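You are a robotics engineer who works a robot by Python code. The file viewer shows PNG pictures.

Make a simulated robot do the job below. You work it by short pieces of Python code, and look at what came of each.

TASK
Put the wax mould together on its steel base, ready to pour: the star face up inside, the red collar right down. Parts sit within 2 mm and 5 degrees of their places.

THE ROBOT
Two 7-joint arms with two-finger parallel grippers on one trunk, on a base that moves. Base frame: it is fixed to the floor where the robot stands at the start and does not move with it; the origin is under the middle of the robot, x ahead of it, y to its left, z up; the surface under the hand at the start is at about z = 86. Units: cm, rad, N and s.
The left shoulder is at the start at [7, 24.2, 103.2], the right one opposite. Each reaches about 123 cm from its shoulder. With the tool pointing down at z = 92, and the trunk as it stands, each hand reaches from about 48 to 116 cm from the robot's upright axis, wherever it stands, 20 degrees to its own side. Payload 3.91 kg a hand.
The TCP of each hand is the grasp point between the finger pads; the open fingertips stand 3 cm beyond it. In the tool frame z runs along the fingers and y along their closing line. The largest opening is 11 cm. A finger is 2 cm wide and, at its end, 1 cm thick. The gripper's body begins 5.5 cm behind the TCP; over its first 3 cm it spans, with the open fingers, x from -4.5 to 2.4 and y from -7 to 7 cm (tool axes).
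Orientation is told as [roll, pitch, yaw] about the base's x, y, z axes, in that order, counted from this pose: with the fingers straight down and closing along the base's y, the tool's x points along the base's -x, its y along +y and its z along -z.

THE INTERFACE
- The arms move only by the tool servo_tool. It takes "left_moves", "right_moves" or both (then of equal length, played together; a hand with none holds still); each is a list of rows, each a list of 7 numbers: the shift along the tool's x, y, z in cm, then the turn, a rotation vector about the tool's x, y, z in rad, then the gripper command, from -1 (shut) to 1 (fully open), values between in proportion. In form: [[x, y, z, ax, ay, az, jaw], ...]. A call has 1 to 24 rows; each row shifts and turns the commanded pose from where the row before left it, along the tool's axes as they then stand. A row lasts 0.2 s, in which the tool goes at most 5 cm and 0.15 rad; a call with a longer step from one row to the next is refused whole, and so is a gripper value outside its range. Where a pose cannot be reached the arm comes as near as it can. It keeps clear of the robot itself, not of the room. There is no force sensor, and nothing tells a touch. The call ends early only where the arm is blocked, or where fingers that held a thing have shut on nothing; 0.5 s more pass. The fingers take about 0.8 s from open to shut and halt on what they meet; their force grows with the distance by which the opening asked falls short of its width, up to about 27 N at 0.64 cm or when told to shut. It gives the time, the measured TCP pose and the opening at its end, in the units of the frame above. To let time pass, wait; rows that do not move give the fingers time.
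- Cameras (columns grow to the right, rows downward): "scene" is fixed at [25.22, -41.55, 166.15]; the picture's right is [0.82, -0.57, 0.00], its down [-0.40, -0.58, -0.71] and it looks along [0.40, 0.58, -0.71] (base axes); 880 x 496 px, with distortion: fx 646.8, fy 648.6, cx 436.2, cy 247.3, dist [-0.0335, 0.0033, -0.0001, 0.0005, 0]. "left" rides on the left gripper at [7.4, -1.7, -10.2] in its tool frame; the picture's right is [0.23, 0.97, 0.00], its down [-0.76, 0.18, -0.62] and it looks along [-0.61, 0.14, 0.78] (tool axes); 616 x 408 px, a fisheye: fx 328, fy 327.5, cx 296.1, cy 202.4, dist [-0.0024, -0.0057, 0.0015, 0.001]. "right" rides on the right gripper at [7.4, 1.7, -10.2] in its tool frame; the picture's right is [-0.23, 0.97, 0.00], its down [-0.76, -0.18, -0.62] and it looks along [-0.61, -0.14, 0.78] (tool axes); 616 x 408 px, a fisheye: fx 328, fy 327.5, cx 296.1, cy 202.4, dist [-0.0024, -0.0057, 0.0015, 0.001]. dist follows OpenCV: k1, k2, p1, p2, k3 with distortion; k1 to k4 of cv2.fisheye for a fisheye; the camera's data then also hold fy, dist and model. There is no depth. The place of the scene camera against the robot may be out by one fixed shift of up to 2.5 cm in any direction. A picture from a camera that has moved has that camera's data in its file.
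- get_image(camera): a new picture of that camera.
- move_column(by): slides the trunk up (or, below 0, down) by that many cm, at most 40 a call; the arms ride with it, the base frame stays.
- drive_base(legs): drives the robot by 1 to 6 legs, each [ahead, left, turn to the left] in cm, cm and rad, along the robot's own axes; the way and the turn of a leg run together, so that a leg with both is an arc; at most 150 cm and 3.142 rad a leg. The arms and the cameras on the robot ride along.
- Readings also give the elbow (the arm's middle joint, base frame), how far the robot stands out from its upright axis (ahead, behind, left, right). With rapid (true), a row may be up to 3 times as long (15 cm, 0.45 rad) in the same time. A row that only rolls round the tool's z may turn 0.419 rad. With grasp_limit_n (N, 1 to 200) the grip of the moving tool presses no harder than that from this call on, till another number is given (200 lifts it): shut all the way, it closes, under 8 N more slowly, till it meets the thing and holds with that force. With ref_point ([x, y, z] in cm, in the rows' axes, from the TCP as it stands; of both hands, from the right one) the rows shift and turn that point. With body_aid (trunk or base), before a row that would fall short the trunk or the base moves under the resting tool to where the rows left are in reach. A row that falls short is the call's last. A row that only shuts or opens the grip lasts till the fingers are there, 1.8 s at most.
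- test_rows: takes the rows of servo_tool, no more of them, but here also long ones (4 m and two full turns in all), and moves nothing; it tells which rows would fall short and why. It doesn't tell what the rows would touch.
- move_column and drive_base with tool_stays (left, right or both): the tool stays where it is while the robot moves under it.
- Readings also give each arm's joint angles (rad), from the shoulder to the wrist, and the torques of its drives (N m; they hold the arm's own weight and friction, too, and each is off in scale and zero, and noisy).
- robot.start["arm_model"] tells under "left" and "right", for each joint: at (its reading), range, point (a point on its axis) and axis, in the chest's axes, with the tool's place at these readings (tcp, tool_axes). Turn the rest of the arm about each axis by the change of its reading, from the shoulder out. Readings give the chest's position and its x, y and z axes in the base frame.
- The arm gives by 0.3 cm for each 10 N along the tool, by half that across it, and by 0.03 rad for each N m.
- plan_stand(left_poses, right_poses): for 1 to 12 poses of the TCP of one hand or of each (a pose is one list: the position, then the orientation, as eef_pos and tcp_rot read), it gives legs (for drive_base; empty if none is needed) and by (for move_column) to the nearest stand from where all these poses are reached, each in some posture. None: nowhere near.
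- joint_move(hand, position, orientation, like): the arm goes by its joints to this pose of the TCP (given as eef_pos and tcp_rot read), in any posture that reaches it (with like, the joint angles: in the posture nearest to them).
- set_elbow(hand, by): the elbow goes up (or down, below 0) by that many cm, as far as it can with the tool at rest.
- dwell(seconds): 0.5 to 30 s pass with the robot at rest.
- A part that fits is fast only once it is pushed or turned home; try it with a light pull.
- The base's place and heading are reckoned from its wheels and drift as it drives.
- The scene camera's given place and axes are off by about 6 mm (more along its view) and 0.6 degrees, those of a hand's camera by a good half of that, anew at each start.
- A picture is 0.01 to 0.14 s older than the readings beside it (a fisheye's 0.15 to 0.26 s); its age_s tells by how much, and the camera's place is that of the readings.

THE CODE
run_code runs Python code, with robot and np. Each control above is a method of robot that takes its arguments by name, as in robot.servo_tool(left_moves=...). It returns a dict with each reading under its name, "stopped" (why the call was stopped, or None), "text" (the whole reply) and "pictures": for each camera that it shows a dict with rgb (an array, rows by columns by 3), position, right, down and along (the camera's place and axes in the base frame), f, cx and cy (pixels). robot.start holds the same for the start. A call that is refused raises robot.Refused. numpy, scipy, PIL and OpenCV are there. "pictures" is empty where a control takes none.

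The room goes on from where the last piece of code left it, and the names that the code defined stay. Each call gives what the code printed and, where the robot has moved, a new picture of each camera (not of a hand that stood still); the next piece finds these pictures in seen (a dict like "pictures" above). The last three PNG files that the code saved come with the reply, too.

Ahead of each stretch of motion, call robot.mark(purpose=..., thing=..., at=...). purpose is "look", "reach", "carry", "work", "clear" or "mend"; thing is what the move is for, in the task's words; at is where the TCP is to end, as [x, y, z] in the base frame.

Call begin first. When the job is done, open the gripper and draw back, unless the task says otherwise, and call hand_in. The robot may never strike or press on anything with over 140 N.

Request:
begin()

```text
The code runs in /workdir/runs/start0.
time_s: 0.0
left_eef_pos: [65.67, 46.52, 111.67]
left_tcp_rot: [-0.001, 0.002, -0.001]
left_width: 11.01
left_joint angles: [1.784, 1.204, -1.271, 1.871, 1.803, -2.014, 0.73]
left_joint torques: [25.37, -7.76, 22.6, -1.59, -0.01, -0.2, 0.12]
left_elbow: [28.71, 73.49, 109.26]
right_eef_pos: [70.36, -22.85, 116.28]
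right_tcp_rot: [-0.003, 0.003, 0.0]
right_width: 11.0
right_joint angles: [1.803, 0.806, -1.232, 1.803, -1.279, 2.012, -2.051]
right_joint torques: [39.21, -5.72, 16.72, -3.95, 0.29, 0.34, -0.07]
right_elbow: [45.68, -60.86, 113.74]
trunk travel left (down, up): [-47.7, 46.3]
robot x, y, heading: [0.14, 0.06, -0.001]
stands out: [76.7, 27.0, 82.5, 70.0]
chest position: [0.83, 0.11, 103.04]
chest axes: [[1.0, 0.0, -0.0086], [0.0, 1.0, -0.0014], [0.0086, 0.0014, 1.0]]
at 0 s; pictures: scene, right, left
```

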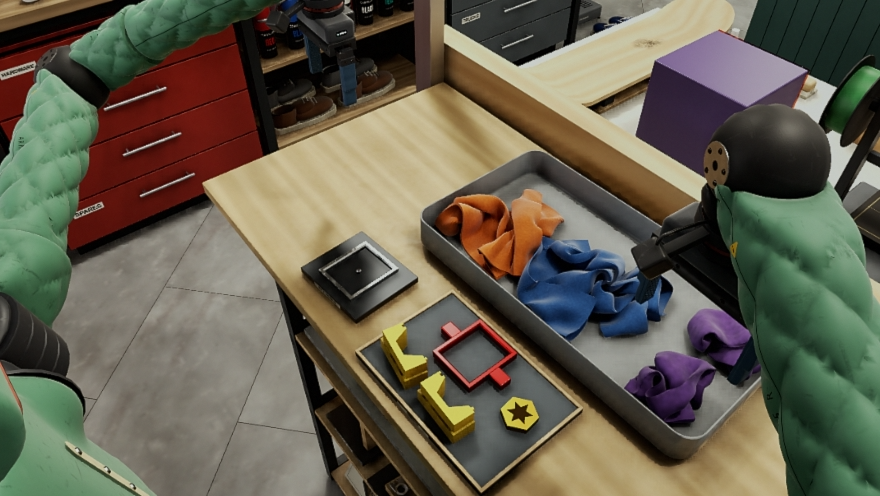

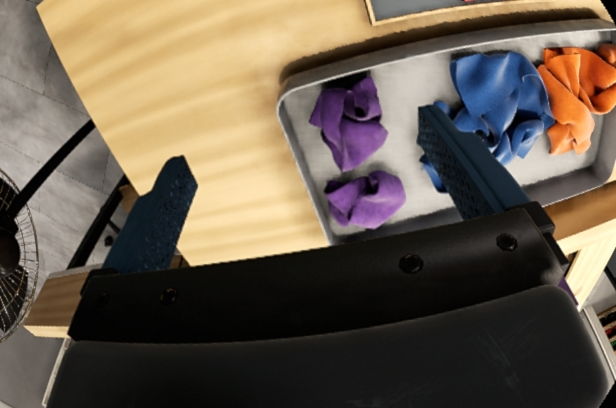

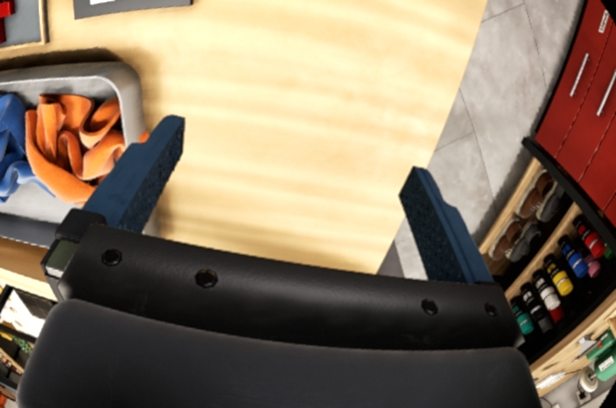

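```python
from PIL import Image
import cv2
print(robot.start.keys())
P=robot.start['pictures']
for k,v in P.items(): print(k,{a:b for a,b in v.items() if a!='rgb'})
im=P['scene']['rgb']
def crop(im,x0,y0,x1,y1,s,name):
    Image.fromarray(im[y0:y1,x0:x1]).resize(((x1-x0)*s,(y1-y0)*s),Image.BICUBIC).save(name)
crop(im,345,280,595,496,5,'a.png')
crop(im,290,220,430,330,8,'b.png')
print(robot.start['arm_model'])
```

```text
dict_keys(['stopped', 'text', 'time_s', 'left_eef_pos', 'left_tcp_rot', 'left_width', 'left_joint angles', 'left_joint torques', 'left_elbow', 'right_eef_pos', 'right_tcp_rot', 'right_width', 'right_joint angles', 'right_joint torques', 'right_elbow', 'trunk travel left (down, up)', 'robot x, y, heading', 'stands out', 'chest position', 'chest axes', 'pictures', 'arm_model'])
scene {'position': array([ 25.22, -41.55, 166.15]), 'right': array([ 0.8248, -0.5655,  0.    ]), 'down': array([-0.3998, -0.5832, -0.7071]), 'along': array([ 0.3999,  0.5832, -0.7071]), 'f': 646.8, 'cx': 436.2, 'cy': 247.3, 'fy': 648.6, 'dist': array([-0.0335,  0.0033, -0.0001,  0.0005,  0.    ]), 'model': 'radial', 'age_s': 0.09}
right {'position': array([ 63.  , -20.88, 126.57]), 'right': array([ 0.2263,  0.9741, -0.0036]), 'down': array([ 0.7629, -0.1749,  0.6225]), 'along': array([ 0.6057, -0.1435, -0.7826]), 'f': 328.0, 'cx': 296.1, 'cy': 202.4, 'fy': 327.5, 'dist': array([-0.0024, -0.0057,  0.0015,  0.001 ]), 'model': 'fisheye', 'age_s': 0.237}
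left {'position': array([ 58.35,  44.82, 121.98]), 'right': array([-2.265e-01,  9.740e-01,  7.000e-04]), 'down': array([0.7638, 0.1772, 0.6206]), 'along': array([ 0.6044,  0.1412, -0.7841]), 'f': 328.0, 'cx': 296.1, 'cy': 202.4, 'fy': 327.5, 'dist': array([-0.0024, -0.0057,  0.0015,  0.001 ]), 'model': 'fisheye', 'age_s': 0.195}
{'left': {'at': [1.78338, 1.20515, -1.2713, 1.87169, 1.80345, -2.01324, 0.73025], 'range': [[-1.15192, 2.96706], [-0.40143, 2.56563], [-2.56563, 2.56563], [0.03491, 2.51327], [-2.86234, 2.86234], [-2.00713, 2.00713], [-3.00197, 3.00197]], 'point': [[6.11, 15.44, 0.15], [6.11, 24.1, 0.16], [11.77, 39.25, 1.46], [27.97, 73.33, 6.27], [40.74, 66.62, 14.07], [63.35, 46.13, 28.93], [63.44, 46.14, 23.43]], 'axis': [[0.0, -1.0, -0.0014], [-0.2193, -0.0014, 0.9756], [-0.3489, -0.9338, -0.0798], [0.4784, -0.1043, -0.872], [-0.6663, 0.6037, -0.4377], [-0.6669, -0.745, -0.0124], [-0.0162, -0.0022, 0.9999]], 'slides': [False, False, False, False, False, False, False], 'tcp': [63.66, 46.17, 9.94], 'tool_axes': [[-0.9999, -0.0001, -0.0162], [-0.0001, 1.0, 0.0022], [0.0162, 0.0022, -0.9999]]}, 'right': {'at': [1.80362, 0.80634, -1.23273, 1.8038, -1.27915, 2.01167, -2.05059], 'range': [[-1.15192, 2.96706], [-0.40143, 2.56563], [-2.56563, 2.56563], [0.03491, 2.51327], [-2.86234, 2.86234], [-2.00713, 2.00713], [-3.00197, 3.00197]], 'point': [[6.11, -15.73, 0.1], [6.11, -24.4, 0.09], [17.01, -36.11, 2.76], [44.62, -61.02, 10.79], [54.11, -50.27, 18.74], [68.06, -23.07, 33.5], [68.15, -23.06, 28.0]], 'axis': [[0.0, -1.0, -0.0014], [0.2391, 0.0014, -0.971], [0.6721, -0.722, 0.1644], [-0.458, -0.2308, 0.8585], [0.411, 0.8013, 0.4347], [-0.8866, 0.4623, -0.0137], [0.0163, 0.0015, -0.9999]], 'slides': [False, False, False, False, False, False, False], 'tcp': [68.37, -23.04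, 14.5], 'tool_axes': [[-0.9999, 0.0007, -0.0163], [0.0006, 1.0, 0.0015], [0.0163, 0.0015, -0.9999]]}}
at 0 s; pictures: a.png, b.png
```

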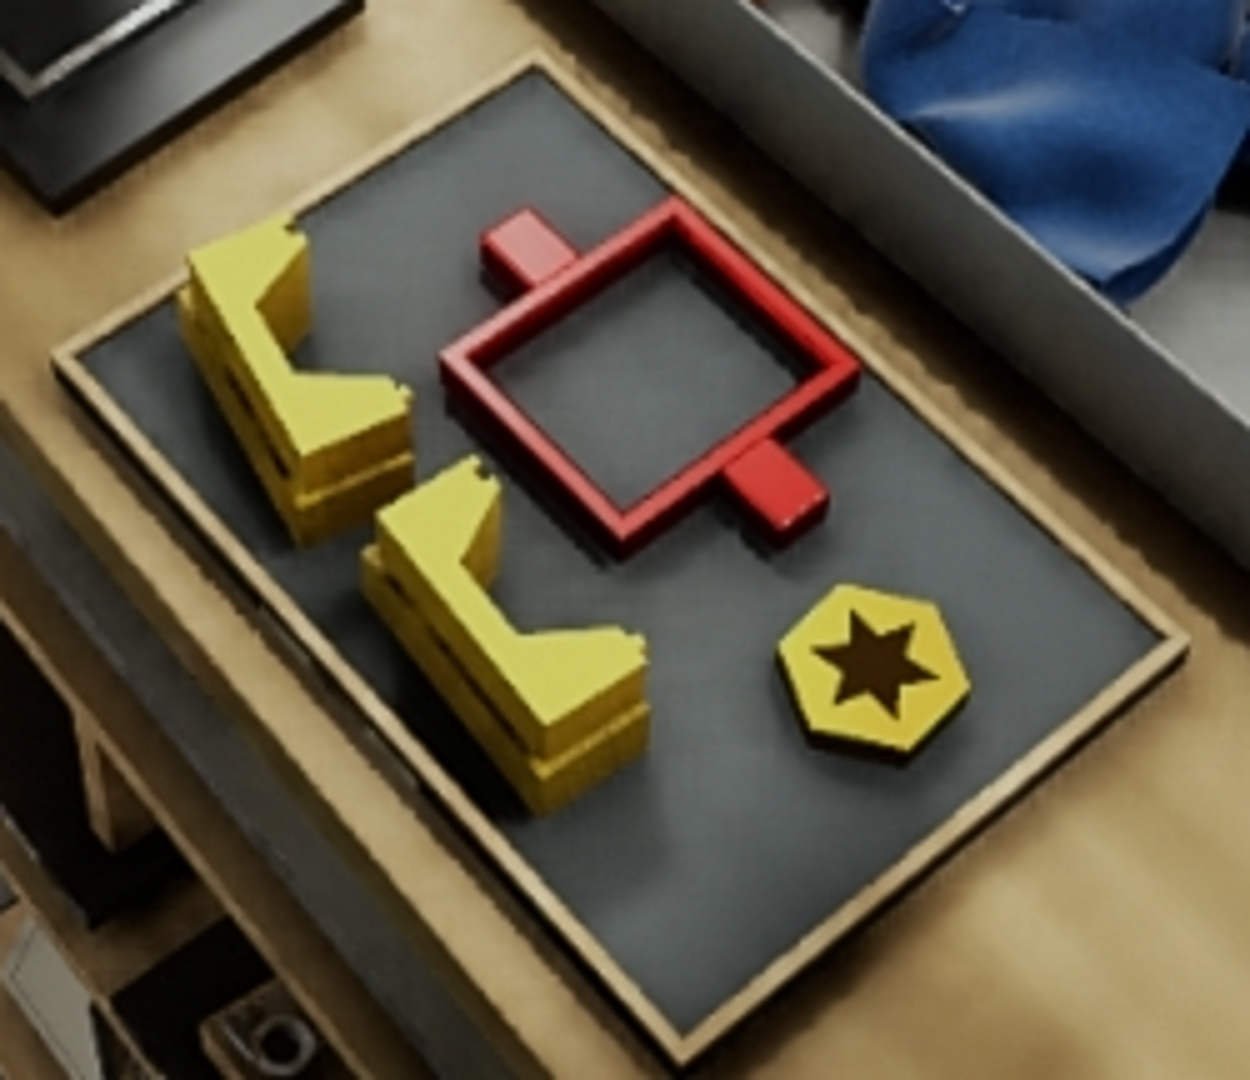

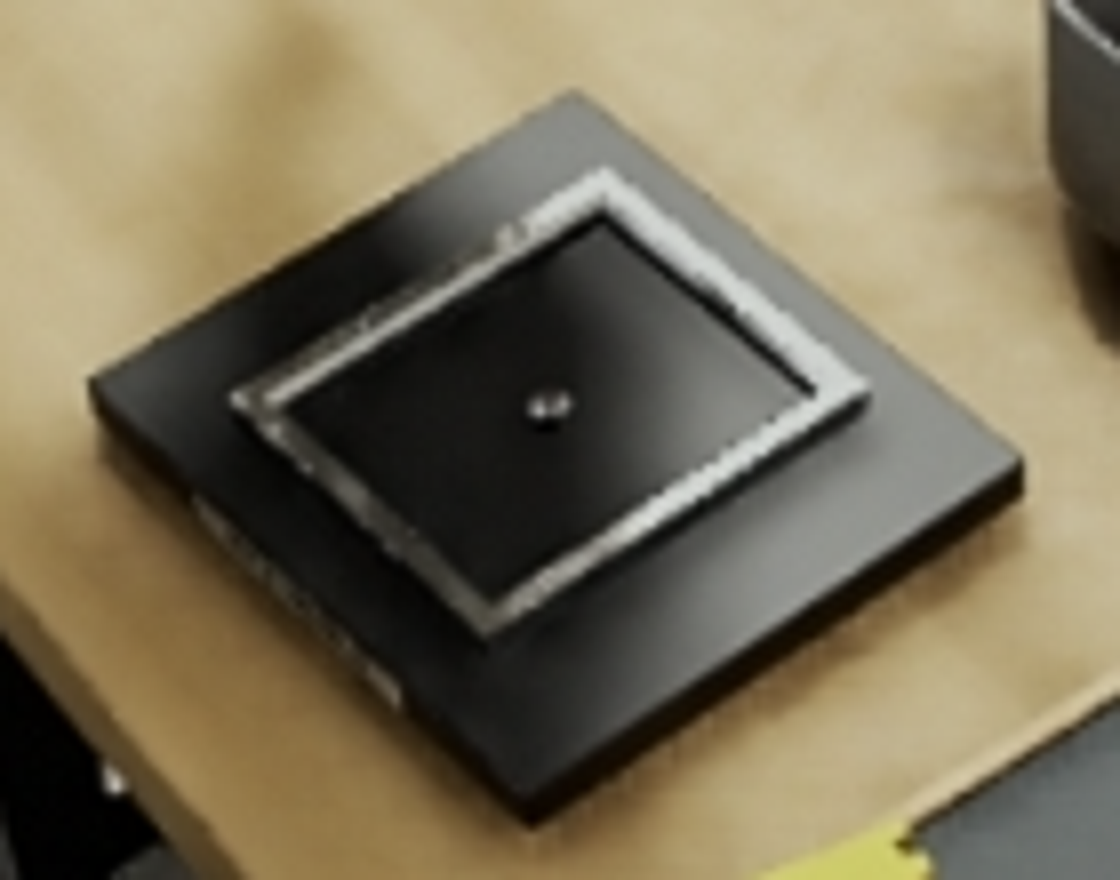

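```python
from scipy.spatial.transform import Rotation as Rot
def ray(c,uv):
    uv=np.array(uv,float).reshape(-1,1,2)
    K=np.array([[c['f'],0,c['cx']],[0,c['fy'],c['cy']],[0,0,1]])
    if c['model']=='fisheye': n=cv2.fisheye.undistortPoints(uv,K,np.array(c['dist']))
    else: n=cv2.undistortPoints(uv,K,np.array(c['dist']))
    n=n.reshape(-1,2)
    d=n[:,:1]*c['right']+n[:,1:]*c['down']+c['along']
    return d/np.linalg.norm(d,axis=1,keepdims=True)
def onz(c,uv,z):
    d=ray(c,uv); t=(z-c['position'][2])/d[:,2]
    return c['position']+d*t[:,None]
def proj(c,X):
    X=np.array(X,float).reshape(-1,3)-c['position']
    Y=np.stack([X@c['right'],X@c['down'],X@c['along']],1)
    K=np.array([[c['f'],0,c['cx']],[0,c['fy'],c['cy']],[0,0,1]])
    if c['model']=='fisheye': p,_=cv2.fisheye.projectPoints(Y.reshape(-1,1,3),np.zeros(3),np.zeros(3),K,np.array(c['dist']))
    else: p,_=cv2.projectPoints(Y,np.zeros(3),np.zeros(3),K,np.array(c['dist']))
    return p.reshape(-1,2)
np.set_printoptions(precision=2,suppress=True)
S0=P['scene']
def A(pts,x0,y0,s): return (np.array(pts,float)+0.5)/s-0.5+[x0,y0]
a=lambda p:A(p,345,280,5); b=lambda p:A(p,290,220,8)
print('base top',onz(S0,b([[575,90],[1025,460],[530,795],[88,380]]),87.2))
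print('base bottom',onz(S0,b([[1025,495],[530,828],[90,415]]),86))
print('rim outer',onz(S0,b([[603,165],[872,385],[487,635],[230,398]]),87.6))
print('pin',onz(S0,b([[548,405]]),87.6))
print('tray',onz(S0,a([[535,48],[1190,640],[683,1062],[50,358]]),86.8))
print('hex',onz(S0,a([[840,585],[935,603],[970,685],[908,752],[812,735],[777,652]]),87.2))
print('collar',onz(S0,a([[675,197],[860,365],[622,540],[440,358]]),87.5))
print('tabs',onz(S0,a([[527,205],[480,237],[830,495],[782,532]]),87.5))
for z in (90,91):
  print('halfA',onz(S0,a([[188,255],[285,215],[308,245],[255,305],[295,373],[390,377],[412,402],[303,457]]),z))
  print('halfB',onz(S0,a([[377,512],[472,455],[502,485],[458,560],[520,635],[615,627],[645,660],[547,727]]),z))
print('bottom corner',onz(S0,a([[303,547],[543,815],[648,750]]),86.4))
crop(im,372,315,482,450,9,'a.png')
crop(P['left']['rgb'],0,0,220,70,5,'b.png')
crop(P['right']['rgb'],350,0,616,60,4,'c.png')
```

```text
base top [[61.27 34.46 87.2 ]
 [63.43 19.58 87.2 ]
 [50.66 17.67 87.2 ]
 [48.45 32.58 87.2 ]]
base bottom [[63.47 19.69 86.  ]
 [50.64 17.85 86.  ]
 [48.39 32.76 86.  ]]
rim outer [[60.42 31.68 87.6 ]
 [61.77 22.83 87.6 ]
 [51.82 21.4  87.6 ]
 [50.55 30.07 87.6 ]]
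pin [[55.91 26.15 87.6 ]]
tray [[ 66.72  14.53  86.8 ]
 [ 69.1  -13.67  86.8 ]
 [ 50.11 -15.3   86.8 ]
 [ 47.61  12.71  86.8 ]]
hex [[ 61.99  -6.92  87.2 ]
 [ 63.81  -8.88  87.2 ]
 [ 62.93 -11.4   87.2 ]
 [ 60.22 -12.    87.2 ]
 [ 58.4  -10.13  87.2 ]
 [ 59.2   -7.59  87.2 ]]
collar [[66.39  6.6  87.5 ]
 [67.08 -1.56 87.5 ]
 [57.69 -2.41 87.5 ]
 [56.97  5.69 87.5 ]]
tabs [[62.42  8.93 87.5 ]
 [60.52  8.73 87.5 ]
 [63.49 -4.58 87.5 ]
 [61.59 -4.77 87.5 ]]
halfA [[51.9  11.46 90.  ]
 [55.06 11.1  90.  ]
 [55.02  9.77 90.  ]
 [52.57  8.79 90.  ]
 [52.24  6.1  90.  ]
 [54.41  4.45 90.  ]
 [54.45  3.38 90.  ]
 [50.9   3.57 90.  ]]
halfB [[51.61  0.89 90.  ]
 [54.84  0.95 90.  ]
 [54.96 -0.34 90.  ]
 [52.59 -1.63 90.  ]
 [52.64 -4.49 90.  ]
 [54.89 -5.73 90.  ]
 [54.95 -6.99 90.  ]
 [51.65 -7.13 90.  ]]
halfA [[51.55 10.76 91.  ]
 [54.67 10.41 91.  ]
 [54.63  9.09 91.  ]
 [52.21  8.13 91.  ]
 [51.89  5.48 91.  ]
 [54.02  3.85 91.  ]
 [54.06  2.79 91.  ]
 [50.56  2.98 91.  ]]
halfB [[51.26  0.34 91.  ]
 [54.45  0.39 91.  ]
 [54.57 -0.88 91.  ]
 [52.23 -2.16 91.  ]
 [52.28 -4.98 91.  ]
 [54.5  -6.2  91.  ]
 [54.56 -7.44 91.  ]
 [51.3  -7.58 91.  ]]
bottom corner [[50.46  3.12 86.4 ]
 [51.28 -7.58 86.4 ]
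 [54.76 -7.63 86.4 ]]
at 0 s; pictures: a.png, b.png, c.png
```

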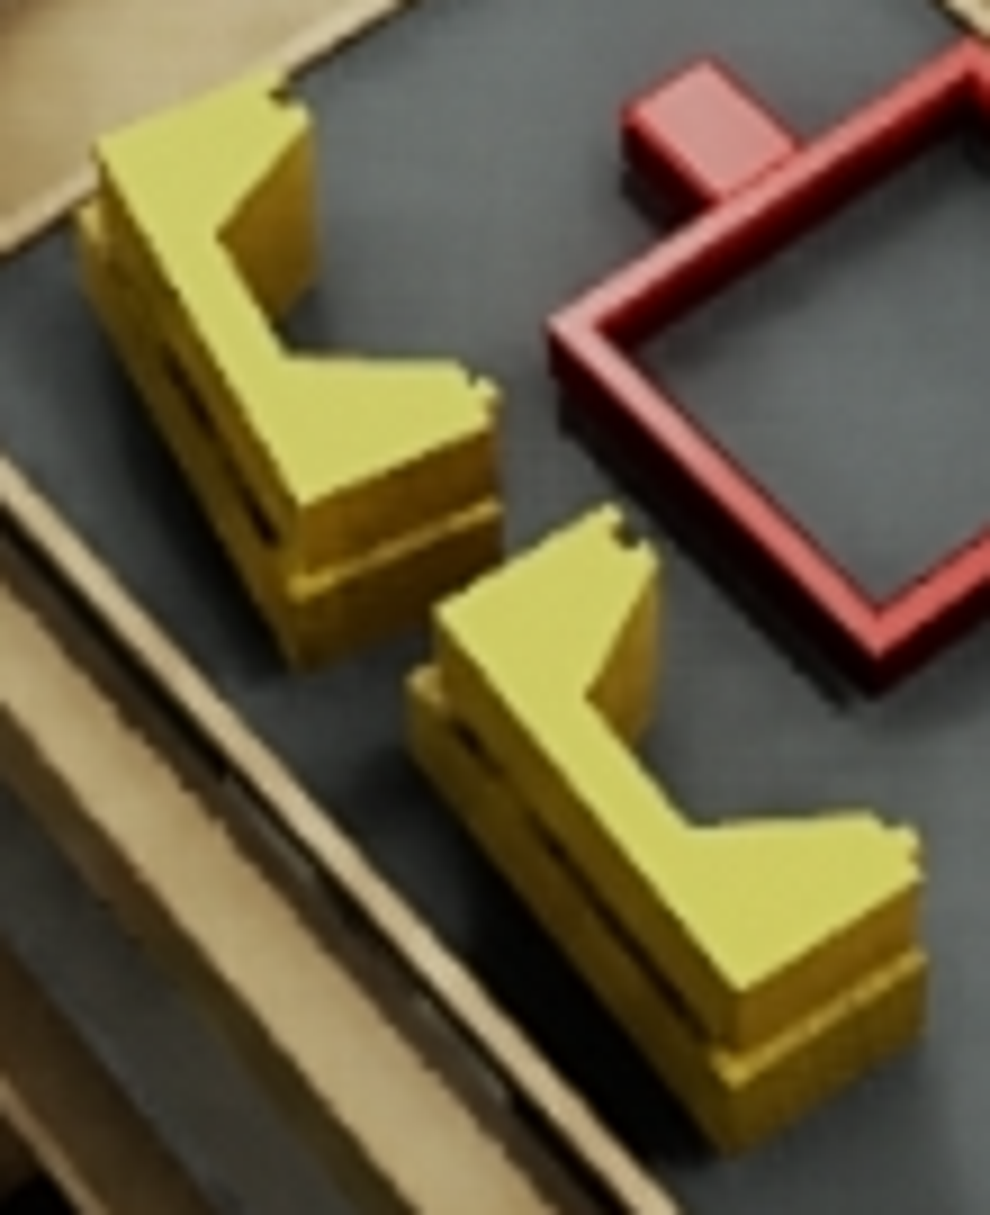

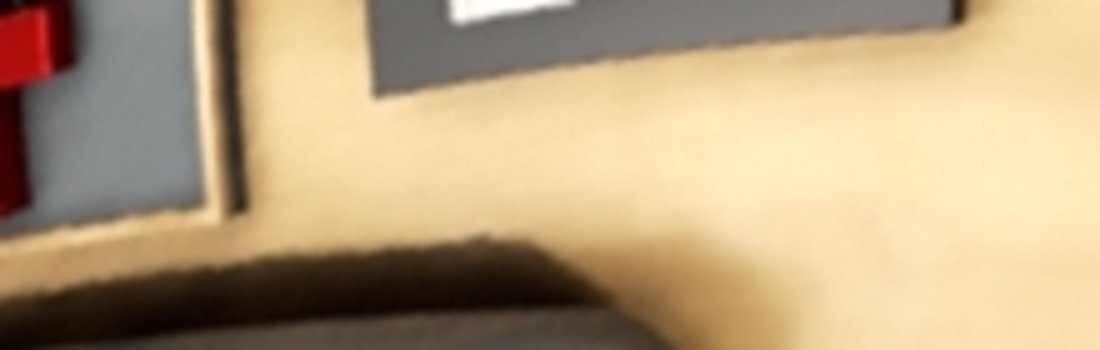

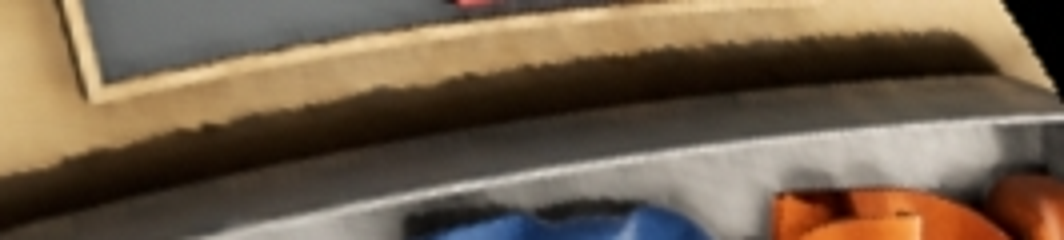

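```python
L0=P['left'];R0=P['right']
print('base L',onz(L0,A([[375,97],[953,24]],0,0,5),87.2))
print('tray L',onz(L0,A([[230,220]],0,0,5),86.8))
print('tray R',onz(R0,A([[90,103]],350,0,4),86.8))
print('rim L',onz(L0,A([[452,24]],0,0,5),87.6))
def tri(cs,uvs):
    M=np.zeros((3,3));v=np.zeros(3);ds=[]
    for c,uv in zip(cs,uvs):
        d=ray(c,uv)[0];Q=np.eye(3)-np.outer(d,d);M+=Q;v+=Q@c['position'];ds.append(Q)
    X=np.linalg.solve(M,v)
    return X,[round(float(np.linalg.norm(Q@(X-c['position']))),3) for Q,c in zip(ds,cs)]
print(tri([L0,S0],[A([[375,97]],0,0,5),b([[1025,460]])]))
print(tri([L0,S0],[A([[953,24]],0,0,5),b([[575,90]])]))
print(tri([L0,S0],[A([[230,220]],0,0,5),a([[535,48]])]))
print(tri([R0,S0],[A([[90,103]],350,0,4),a([[1190,640]])]))
ims=[robot.get_image(camera='scene') for i in range(8)]
print(ims[0].keys(),ims[0]['text'])
avg=np.mean([i['pictures']['scene']['rgb'].astype(float) for i in ims],0)
g=(255*(avg/255)**0.6).astype(np.uint8)
crop(g,290,220,430,330,8,'b.png')
crop(g,372,305,545,450,7,'a.png')
```

```text
base L [[64.53 19.94 87.2 ]
 [62.28 34.58 87.2 ]]
tray L [[67.77 14.75 86.8 ]]
tray R [[ 69.72 -13.36  86.8 ]]
rim L [[62.72 22.41 87.6 ]]
(array([64.12, 19.88, 86.84]), [0.477, 0.477])
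(array([61.86, 34.65, 86.96]), [0.463, 0.463])
(array([67.36, 14.76, 86.56]), [0.465, 0.465])
(array([ 70.  , -13.07,  85.17]), [0.02, 0.02])
dict_keys(['stopped', 'text', 'taken', 'pictures']) taken
at 0 s; pictures: b.png, a.png
```

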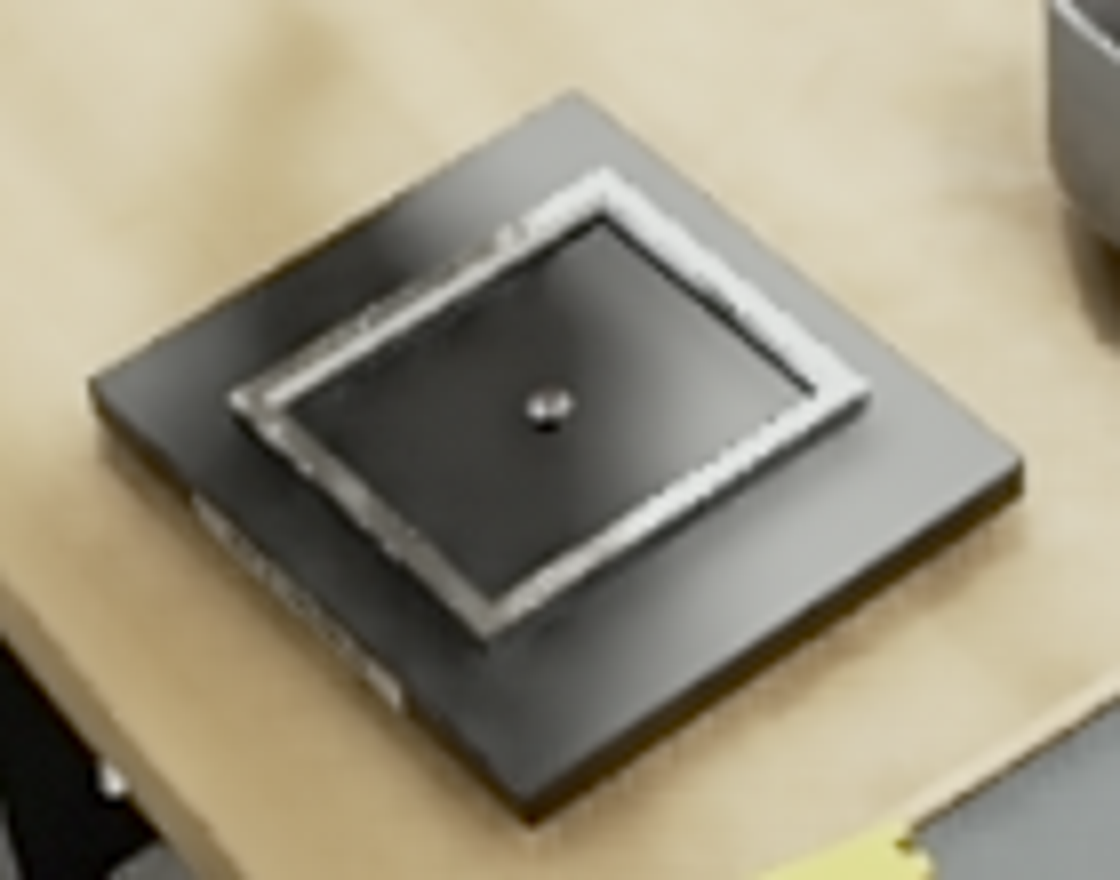

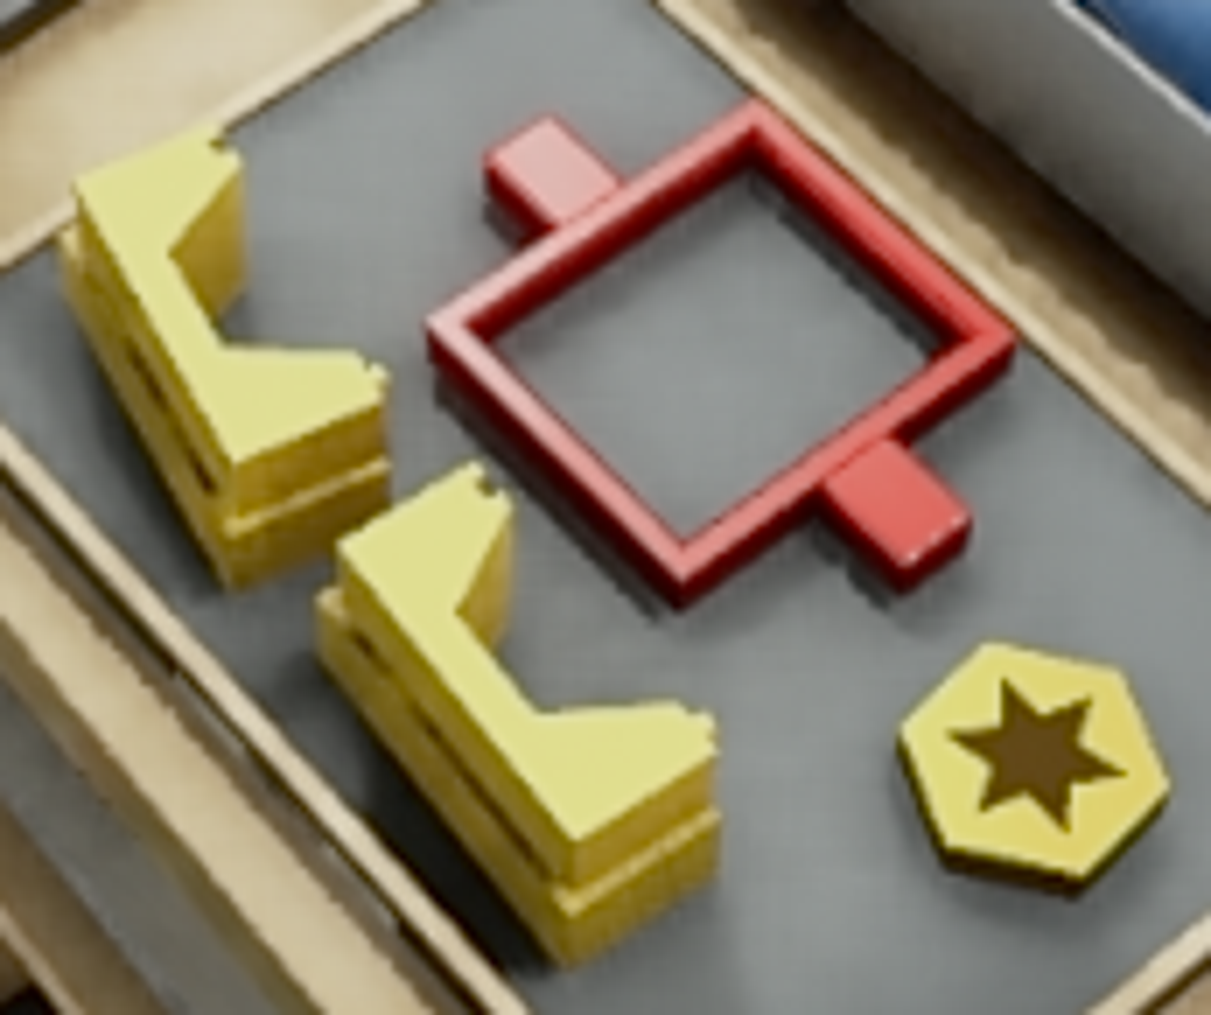

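```python
RZ0=np.diag([-1.,1,-1])
def Rm(rpy): return Rot.from_euler('xyz',rpy).as_matrix()@RZ0
def Ry(deg): return Rm([0,0,np.radians(deg)])
def rowto(p0,R0_,p1,R1,jaw):
    return list(R0_.T@(np.array(p1,float)-p0))+list(Rot.from_matrix(R0_.T@R1).as_rotvec())+[jaw]
st=robot.start
def testpath(hand,wps,st):
    p=np.array(st[hand+'_eef_pos']);R=Rm(st[hand+'_tcp_rot']);rows=[]
    for w in wps:
        rows.append(rowto(p,R,w[:3],Ry(w[3]),1));p=np.array(w[:3],float);R=Ry(w[3])
    return robot.test_rows(**{hand+'_moves':rows})['text']
print(testpath('left',[[56,27,100,8],[62,-9,96,12],[62,-9,89.6,12],[62,-9,97,12],[57,26.4,97,8],[57,26.4,90.5,8],[57,26.4,97,8],[52.5,7,97,83],[52.5,7,92,83],[52.5,7,97,83],[57,29,97,8],[57,29,93,8],[57,29,98,8],[52.7,-3.3,98,-90],[52.7,-3.3,92,-90],[52.7,-3.3,99,-90],[57,24,99,8],[57,24,93,8]],st))
print(testpath('left',[[56,27,100,8],[63,2.4,97,-85],[63,2.4,90,-85],[63,2.4,98,-85],[57,26.4,98,-82],[57,26.4,92,-82]],st))
print(testpath('left',[[56,27,100,8],[63,2.4,97,95],[63,2.4,90,95],[63,2.4,98,95],[57,26.4,98,98],[57,26.4,92,98]],st))
print(testpath('right',[[62,-9,96,12],[62,-9,89.6,12],[62,-9,97,12],[57,26.4,97,8],[57,26.4,90.5,8]],st))
```

```text
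every row is in reach
every row is in reach
every row is in reach
every row is in reach
at 0 s; pictures: scene
```

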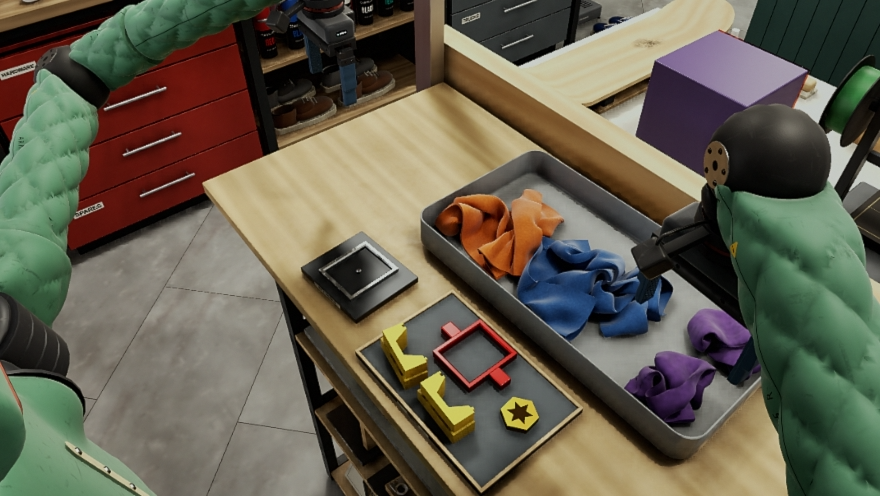

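```python
from scipy.spatial.transform import Slerp
cmd={'p':np.array(st['left_eef_pos'],float),'R':Rm(st['left_tcp_rot']),'w':11.0}
LOG=[dict(r=st,left=L0,scene=S0)]
def jaw(w): return float(np.clip(w/5.5-1,-1,1))
def snap(r,n=4):
    e=dict(r=r)
    for cam in ('left','scene'):
        ps=[robot.get_image(camera=cam)['pictures'][cam] for i in range(n)]
        c=dict(ps[-1]);c['rgb']=np.mean([q['rgb'].astype(float) for q in ps[1:]],0).round().astype(np.uint8);e[cam]=c
    LOG.append(e);return e
def plan(wps,v=3.5,w=None,wrot=0.135):
    # wps: list of (pos,R); corners rounded, eased ends
    ps=[cmd['p']]+[np.array(q[0],float) for q in wps];Rs=[cmd['R']]+[q[1] for q in wps]
    T=[0]
    for i in range(len(wps)):
        vi=wps[i][2] if len(wps[i])>2 else v
        T.append(T[-1]+max(np.linalg.norm(ps[i+1]-ps[i])/vi,Rot.from_matrix(Rs[i].T@Rs[i+1]).magnitude()/wrot,1e-3))
    n=int(np.ceil(T[-1]+ (1 if T[-1]>2 else 0)))
    sp=np.ones(n)
    if n>3: sp[0]=sp[-1]=0.5
    ts=np.minimum(np.cumsum(sp)/sp.sum()*T[-1],T[-1])
    sl=Slerp(T,Rot.from_matrix(Rs));ps=np.array(ps)
    rows=[];p=cmd['p'];R=cmd['R'];w1=cmd['w'] if w is None else w
    for t in ts:
        q=np.array([np.interp(t,T,ps[:,k]) for k in range(3)]);Q=sl(t).as_matrix()
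        rows.append([float(x) for x in rowto(p,R,q,Q,jaw(w1))]);p,R=q,Q
    return rows,p,R,w1
def report(r):
    print('t',r['time_s'],'stopped',r['stopped'],'pos',r['left_eef_pos'],'cmd',cmd['p'],'rot deg',np.degrees(r['left_tcp_rot']),'w',r['left_width'])
    print(' q',r['left_joint angles'],'tau',r['left_joint torques'],'chest',r['chest position'],r['robot x, y, heading'])
def go(wps,v=3.5,w=None,pic=True,**kw):
    rows,p,R,w1=plan(wps,v,w)
    r=robot.servo_tool(left_moves=rows,**kw)
    cmd.update(p=p,R=R,w=w1);report(r)
    if pic: snap(r);print('LOG',len(LOG)-1)
    return r
def grip(w,pic=True,**kw):
    r=robot.servo_tool(left_moves=[[0,0,0,0,0,0,jaw(w)]],**kw);cmd['w']=w;report(r)
    if pic: snap(r);print('LOG',len(LOG)-1)
    return r
def big(i,name='a.png',box=(0,0,616,408),s=2,gam=0.75,cam='left'):
    g=(255*(LOG[i][cam]['rgb']/255.)**gam).astype(np.uint8);crop(g,*box,s,name)
robot.mark(purpose='reach',thing='star plate',at=[62,-9.2,89.7])
r=go([([55.5,26.5,99],Ry(8))],v=4.2)
print(r['text'])
big(1)
```

```text
t 2.6 stopped None pos [55.24, 26.35, 98.98] cmd [55.5 26.5 99. ] rot deg [ 0.17 -0.17  8.14] w 11.01
 q [1.742, 1.105, -1.405, 2.297, 1.831, -1.756, 1.361] tau [24.44, -4.69, 20.69, -3.27, 0.05, -0.22, 0.12] chest [0.87, 0.07, 103.18] [0.14, 0.06, -0.001]
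LOG 1
time_s: 2.6
left_eef_pos: [55.24, 26.35, 98.98]
left_tcp_rot: [0.003, -0.003, 0.142]
left_width: 11.01
left_joint angles: [1.742, 1.105, -1.405, 2.297, 1.831, -1.756, 1.361]
left_joint torques: [24.44, -4.69, 20.69, -3.27, 0.05, -0.22, 0.12]
left_elbow: [34.11, 71.04, 108.41]
right_eef_pos: [70.42, -22.75, 116.33]
right_tcp_rot: [-0.003, 0.003, 0.0]
right_width: 11.0
right_joint angles: [1.803, 0.806, -1.234, 1.805, -1.279, 2.012, -2.049]
right_joint torques: [39.25, -7.27, 17.39, -3.5, 0.24, 0.52, 0.23]
right_elbow: [45.68, -60.86, 113.74]
left joints allow a turn about the tool's z of: [4.363, -1.571]
trunk travel left (down, up): [-47.7, 46.3]
robot x, y, heading: [0.14, 0.06, -0.001]
stands out: [76.7, 27.0, 79.1, 70.1]
chest position: [0.87, 0.07, 103.18]
chest axes: [[1.0, -0.0001, -0.0086], [0.0001, 1.0, -0.0006], [0.0086, 0.0006, 1.0]]
at 3 s; pictures: scene, left, a.png
```

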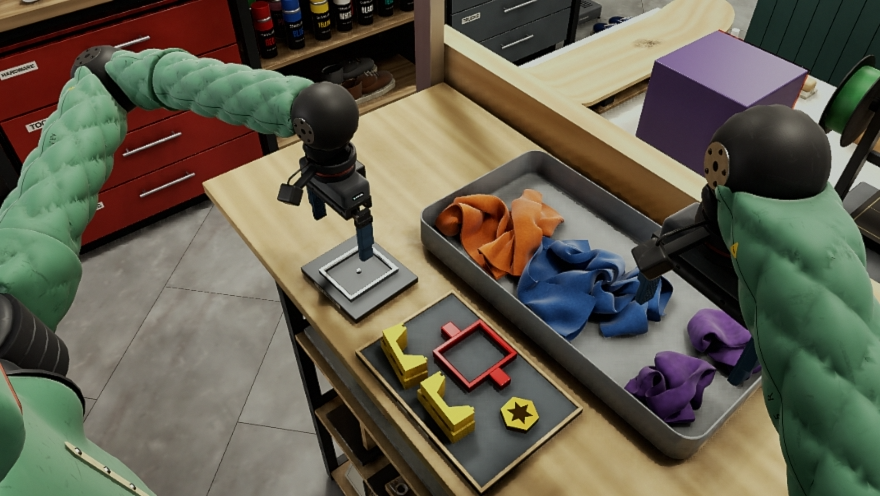

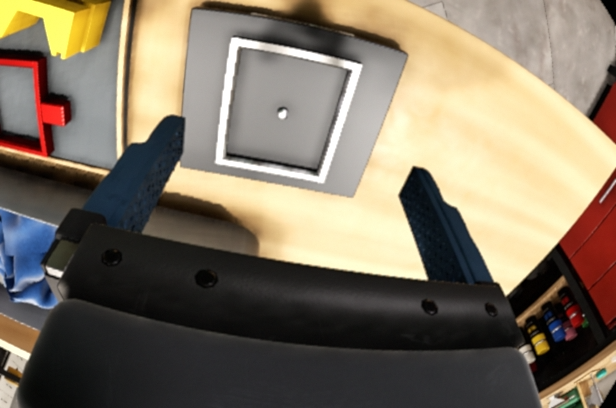

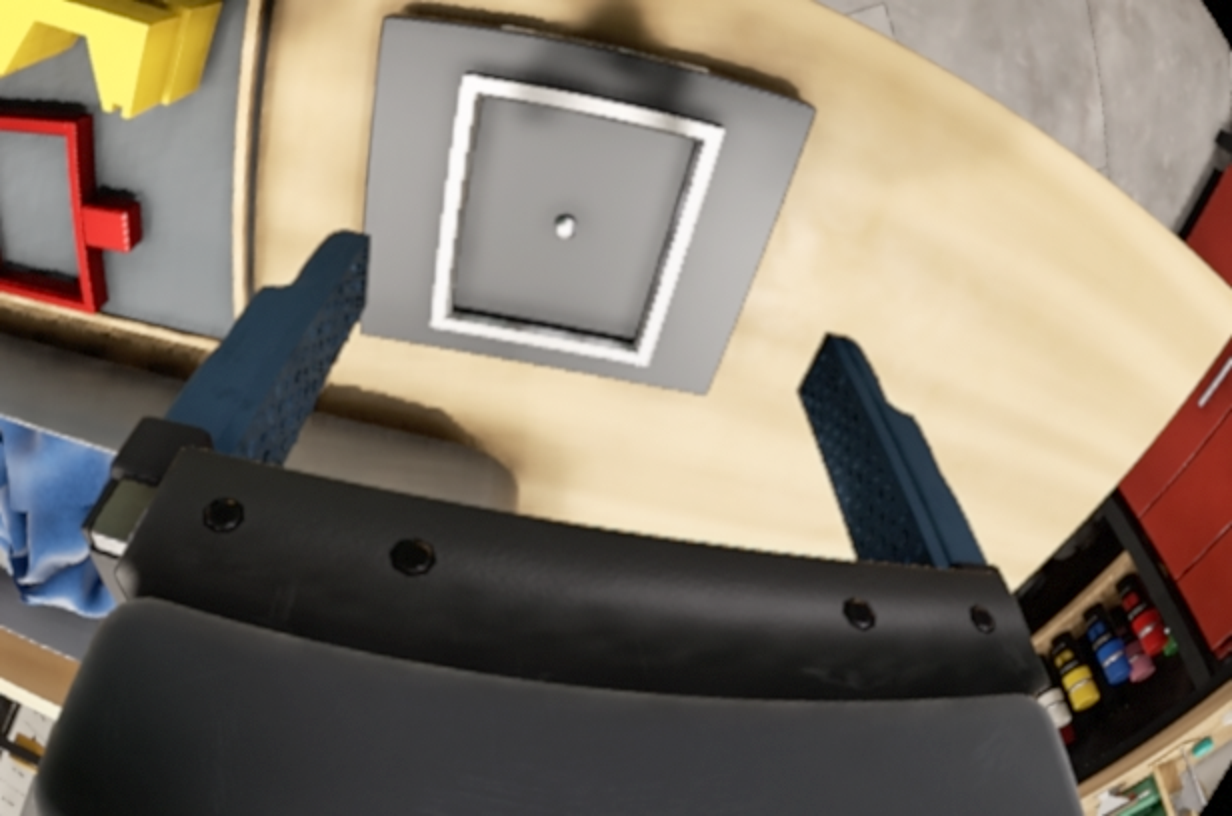

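```python
def camintool(i):
    e=LOG[i];r=e['r'];c=e['left'];R=Rm(r['left_tcp_rot']);p=np.array(r['left_eef_pos'])
    return R.T@(c['position']-p),R.T@np.stack([c['right'],c['down'],c['along']],1)
np.set_printoptions(precision=3,suppress=True)
for i in (0,1): print(*camintool(i),LOG[i]['left']['position'])
def ortho(c,cen,z,yaw=0,half=(8,8),ppc=60,name=None,gam=0.8,grid=True):
    # picture: up = +x' , left = +y'
    H=int(2*half[0]*ppc);W=int(2*half[1]*ppc)
    u=half[0]-(np.arange(H)+.5)/ppc;v=half[1]-(np.arange(W)+.5)/ppc
    U,V=np.meshgrid(u,v,indexing='ij');t=np.radians(yaw)
    X=np.stack([cen[0]+U*np.cos(t)-V*np.sin(t),cen[1]+U*np.sin(t)+V*np.cos(t),np.full_like(U,z)],-1)
    uv=fproj(c,X.reshape(-1,3)).reshape(H,W,2).astype(np.float32)
    o=cv2.remap(c['rgb'],uv[...,0],uv[...,1],cv2.INTER_CUBIC)
    o=(255*(o/255.)**gam).astype(np.uint8)
    if grid:
        for a_ in range(-int(half[0]),int(half[0])+1):
            for b_ in range(-int(half[1]),int(half[1])+1):
                cv2.circle(o,(int((half[1]-b_)*ppc),int((half[0]-a_)*ppc)),3 if a_==0 and b_==0 else 1,(0,255,255),-1)
    if name: Image.fromarray(o).save(name)
    return o
def fproj(c,X):
    X=np.asarray(X,float).reshape(-1,3)-c['position']
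    x=X@c['right'];y=X@c['down'];z=X@c['along'];k=c['dist']
    if c['model']=='fisheye':
        r=np.hypot(x,y)+1e-12;t=np.arctan2(r,z);t2=t*t
        s=t*(1+k[0]*t2+k[1]*t2**2+k[2]*t2**3+k[3]*t2**4)/r
        return np.stack([c['f']*x*s+c['cx'],c['fy']*y*s+c['cy']],1)
    x=x/z;y=y/z;r2=x*x+y*y;s=1+k[0]*r2+k[1]*r2**2+k[4]*r2**3
    return np.stack([c['f']*(x*s+2*k[2]*x*y+k[3]*(r2+2*x*x))+c['cx'],c['fy']*(y*s+k[2]*(r2+2*y*y)+2*k[3]*x*y)+c['cy']],1)
ortho(LOG[1]['left'],(56.9,26.3),87.2,8.4,name='a.png')
big(1,'b.png',(150,0,440,210),4)
big(1,'c.png',(0,0,130,165),7,gam=1.2)
c1=LOG[1]['left']
print(onz(c1,A([[385,16],[816,107],[708,393],[360,333]],0,0,2),87.2))
print(tri([L0,c1],[A([[375,97]],0,0,5),A([[360,333]],0,0,2)]),tri([L0,c1],[A([[953,24]],0,0,5),A([[708,393]],0,0,2)]))
```

```text
[  7.339  -1.718 -10.294] [[ 0.227 -0.762 -0.606]
 [ 0.974  0.177  0.143]
 [-0.001 -0.622  0.783]] [ 58.35  44.82 121.98]
[  7.513  -1.719 -10.308] [[ 0.227 -0.761 -0.608]
 [ 0.974  0.177  0.142]
 [ 0.    -0.624  0.781]] [ 48.02  23.55 109.26]
[[51.757 17.772 87.2  ]
 [49.474 32.415 87.2  ]
 [62.13  34.408 87.2  ]
 [64.443 19.654 87.2  ]]
(array([64.632, 19.64 , 86.862]), [0.063, 0.063]) (array([62.293, 34.516, 86.968]), [0.015, 0.015])
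at 3 s; pictures: a.png, b.png, c.png
```

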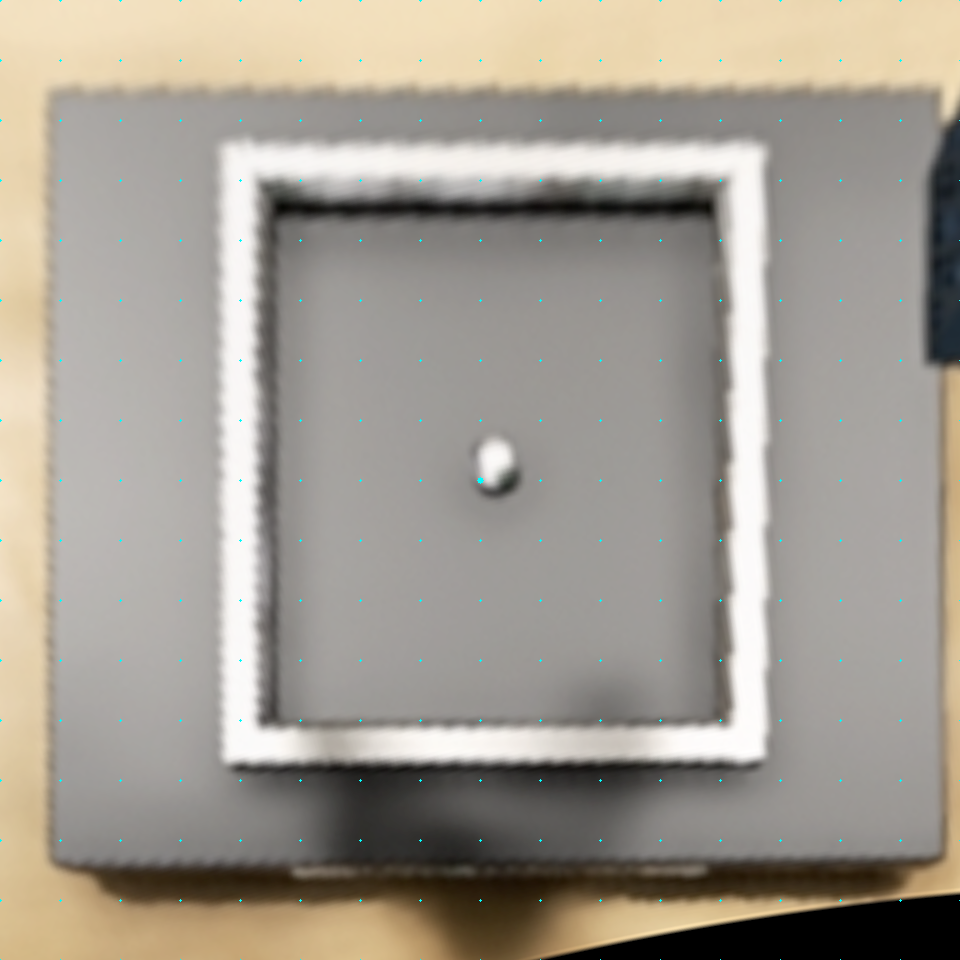

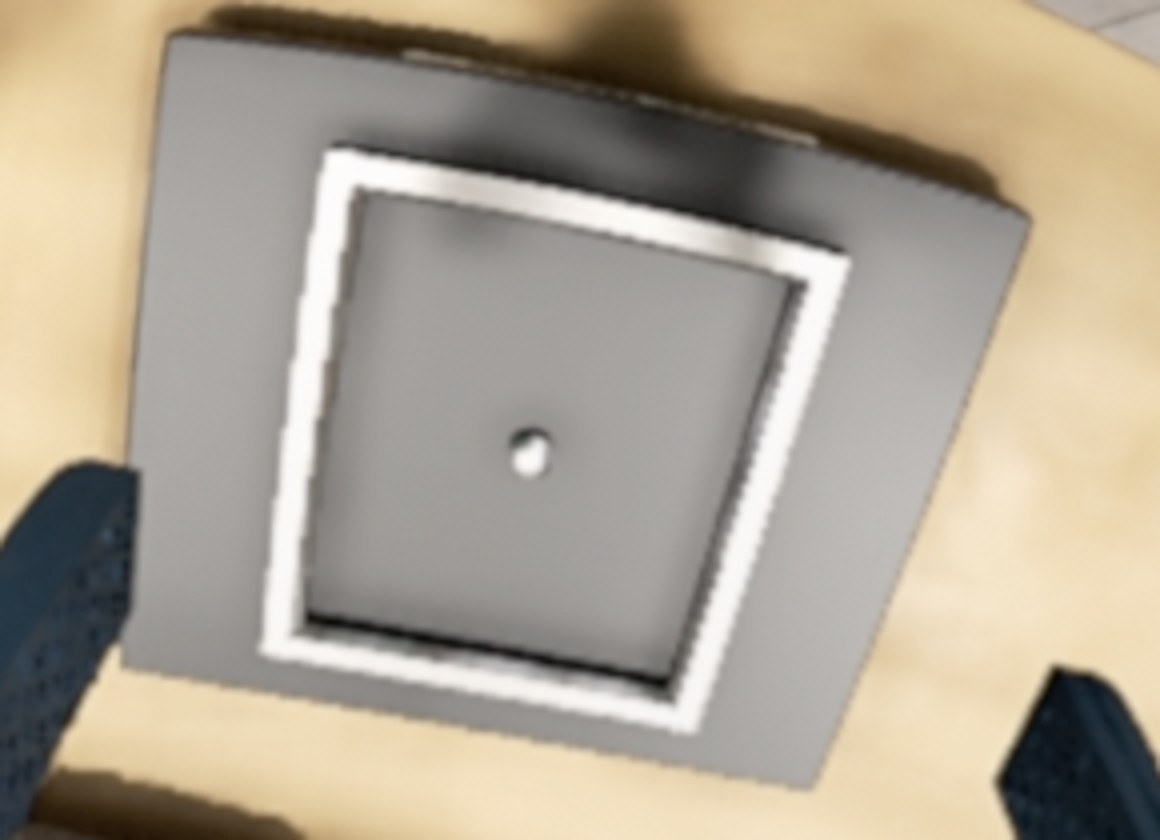

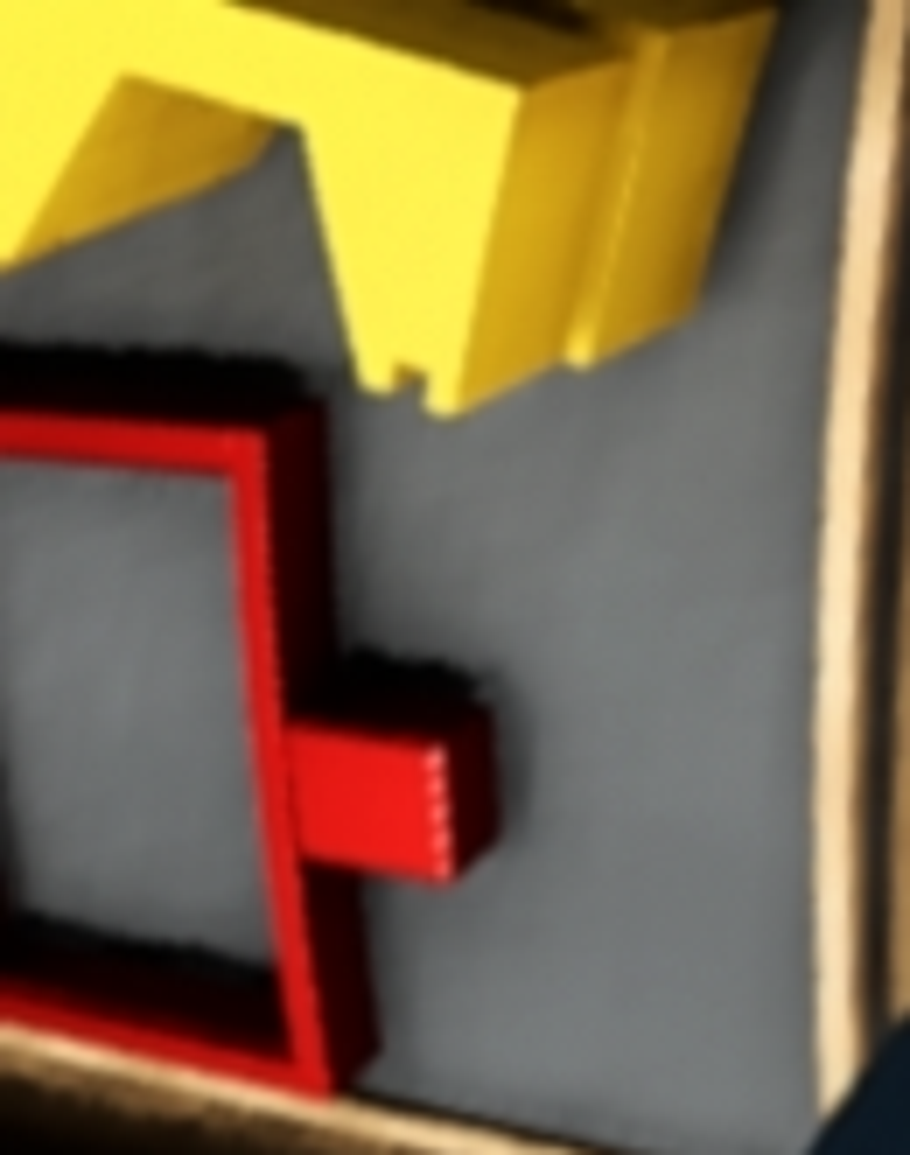

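```python
r=go([([62.0,-9.3,95],Ry(12.6))],v=4.2,w=6.8)
big(2)
print(*camintool(2))
ortho(LOG[2]['left'],(62,-9.3),87.3,12.6,half=(5,5),ppc=90,name='b.png')
```

```text
t 5.7 stopped None pos [61.53, -9.33, 95.1] cmd [62.  -9.3 95. ] rot deg [-0.057 -0.172 12.433] w 6.84
 q [1.717, 0.377, -1.499, 1.963, 1.731, -1.632, 1.813] tau [37.46, -0.48, 24.51, -1.74, 0.06, -0.14, 0.18] chest [1.06, -0.1, 103.2] [0.14, 0.06, -0.001]
LOG 2
[  7.347  -1.794 -10.13 ] [[ 0.228 -0.761 -0.607]
 [ 0.974  0.178  0.142]
 [ 0.    -0.624  0.782]]
at 6 s; pictures: scene, left, a.png, b.png
```

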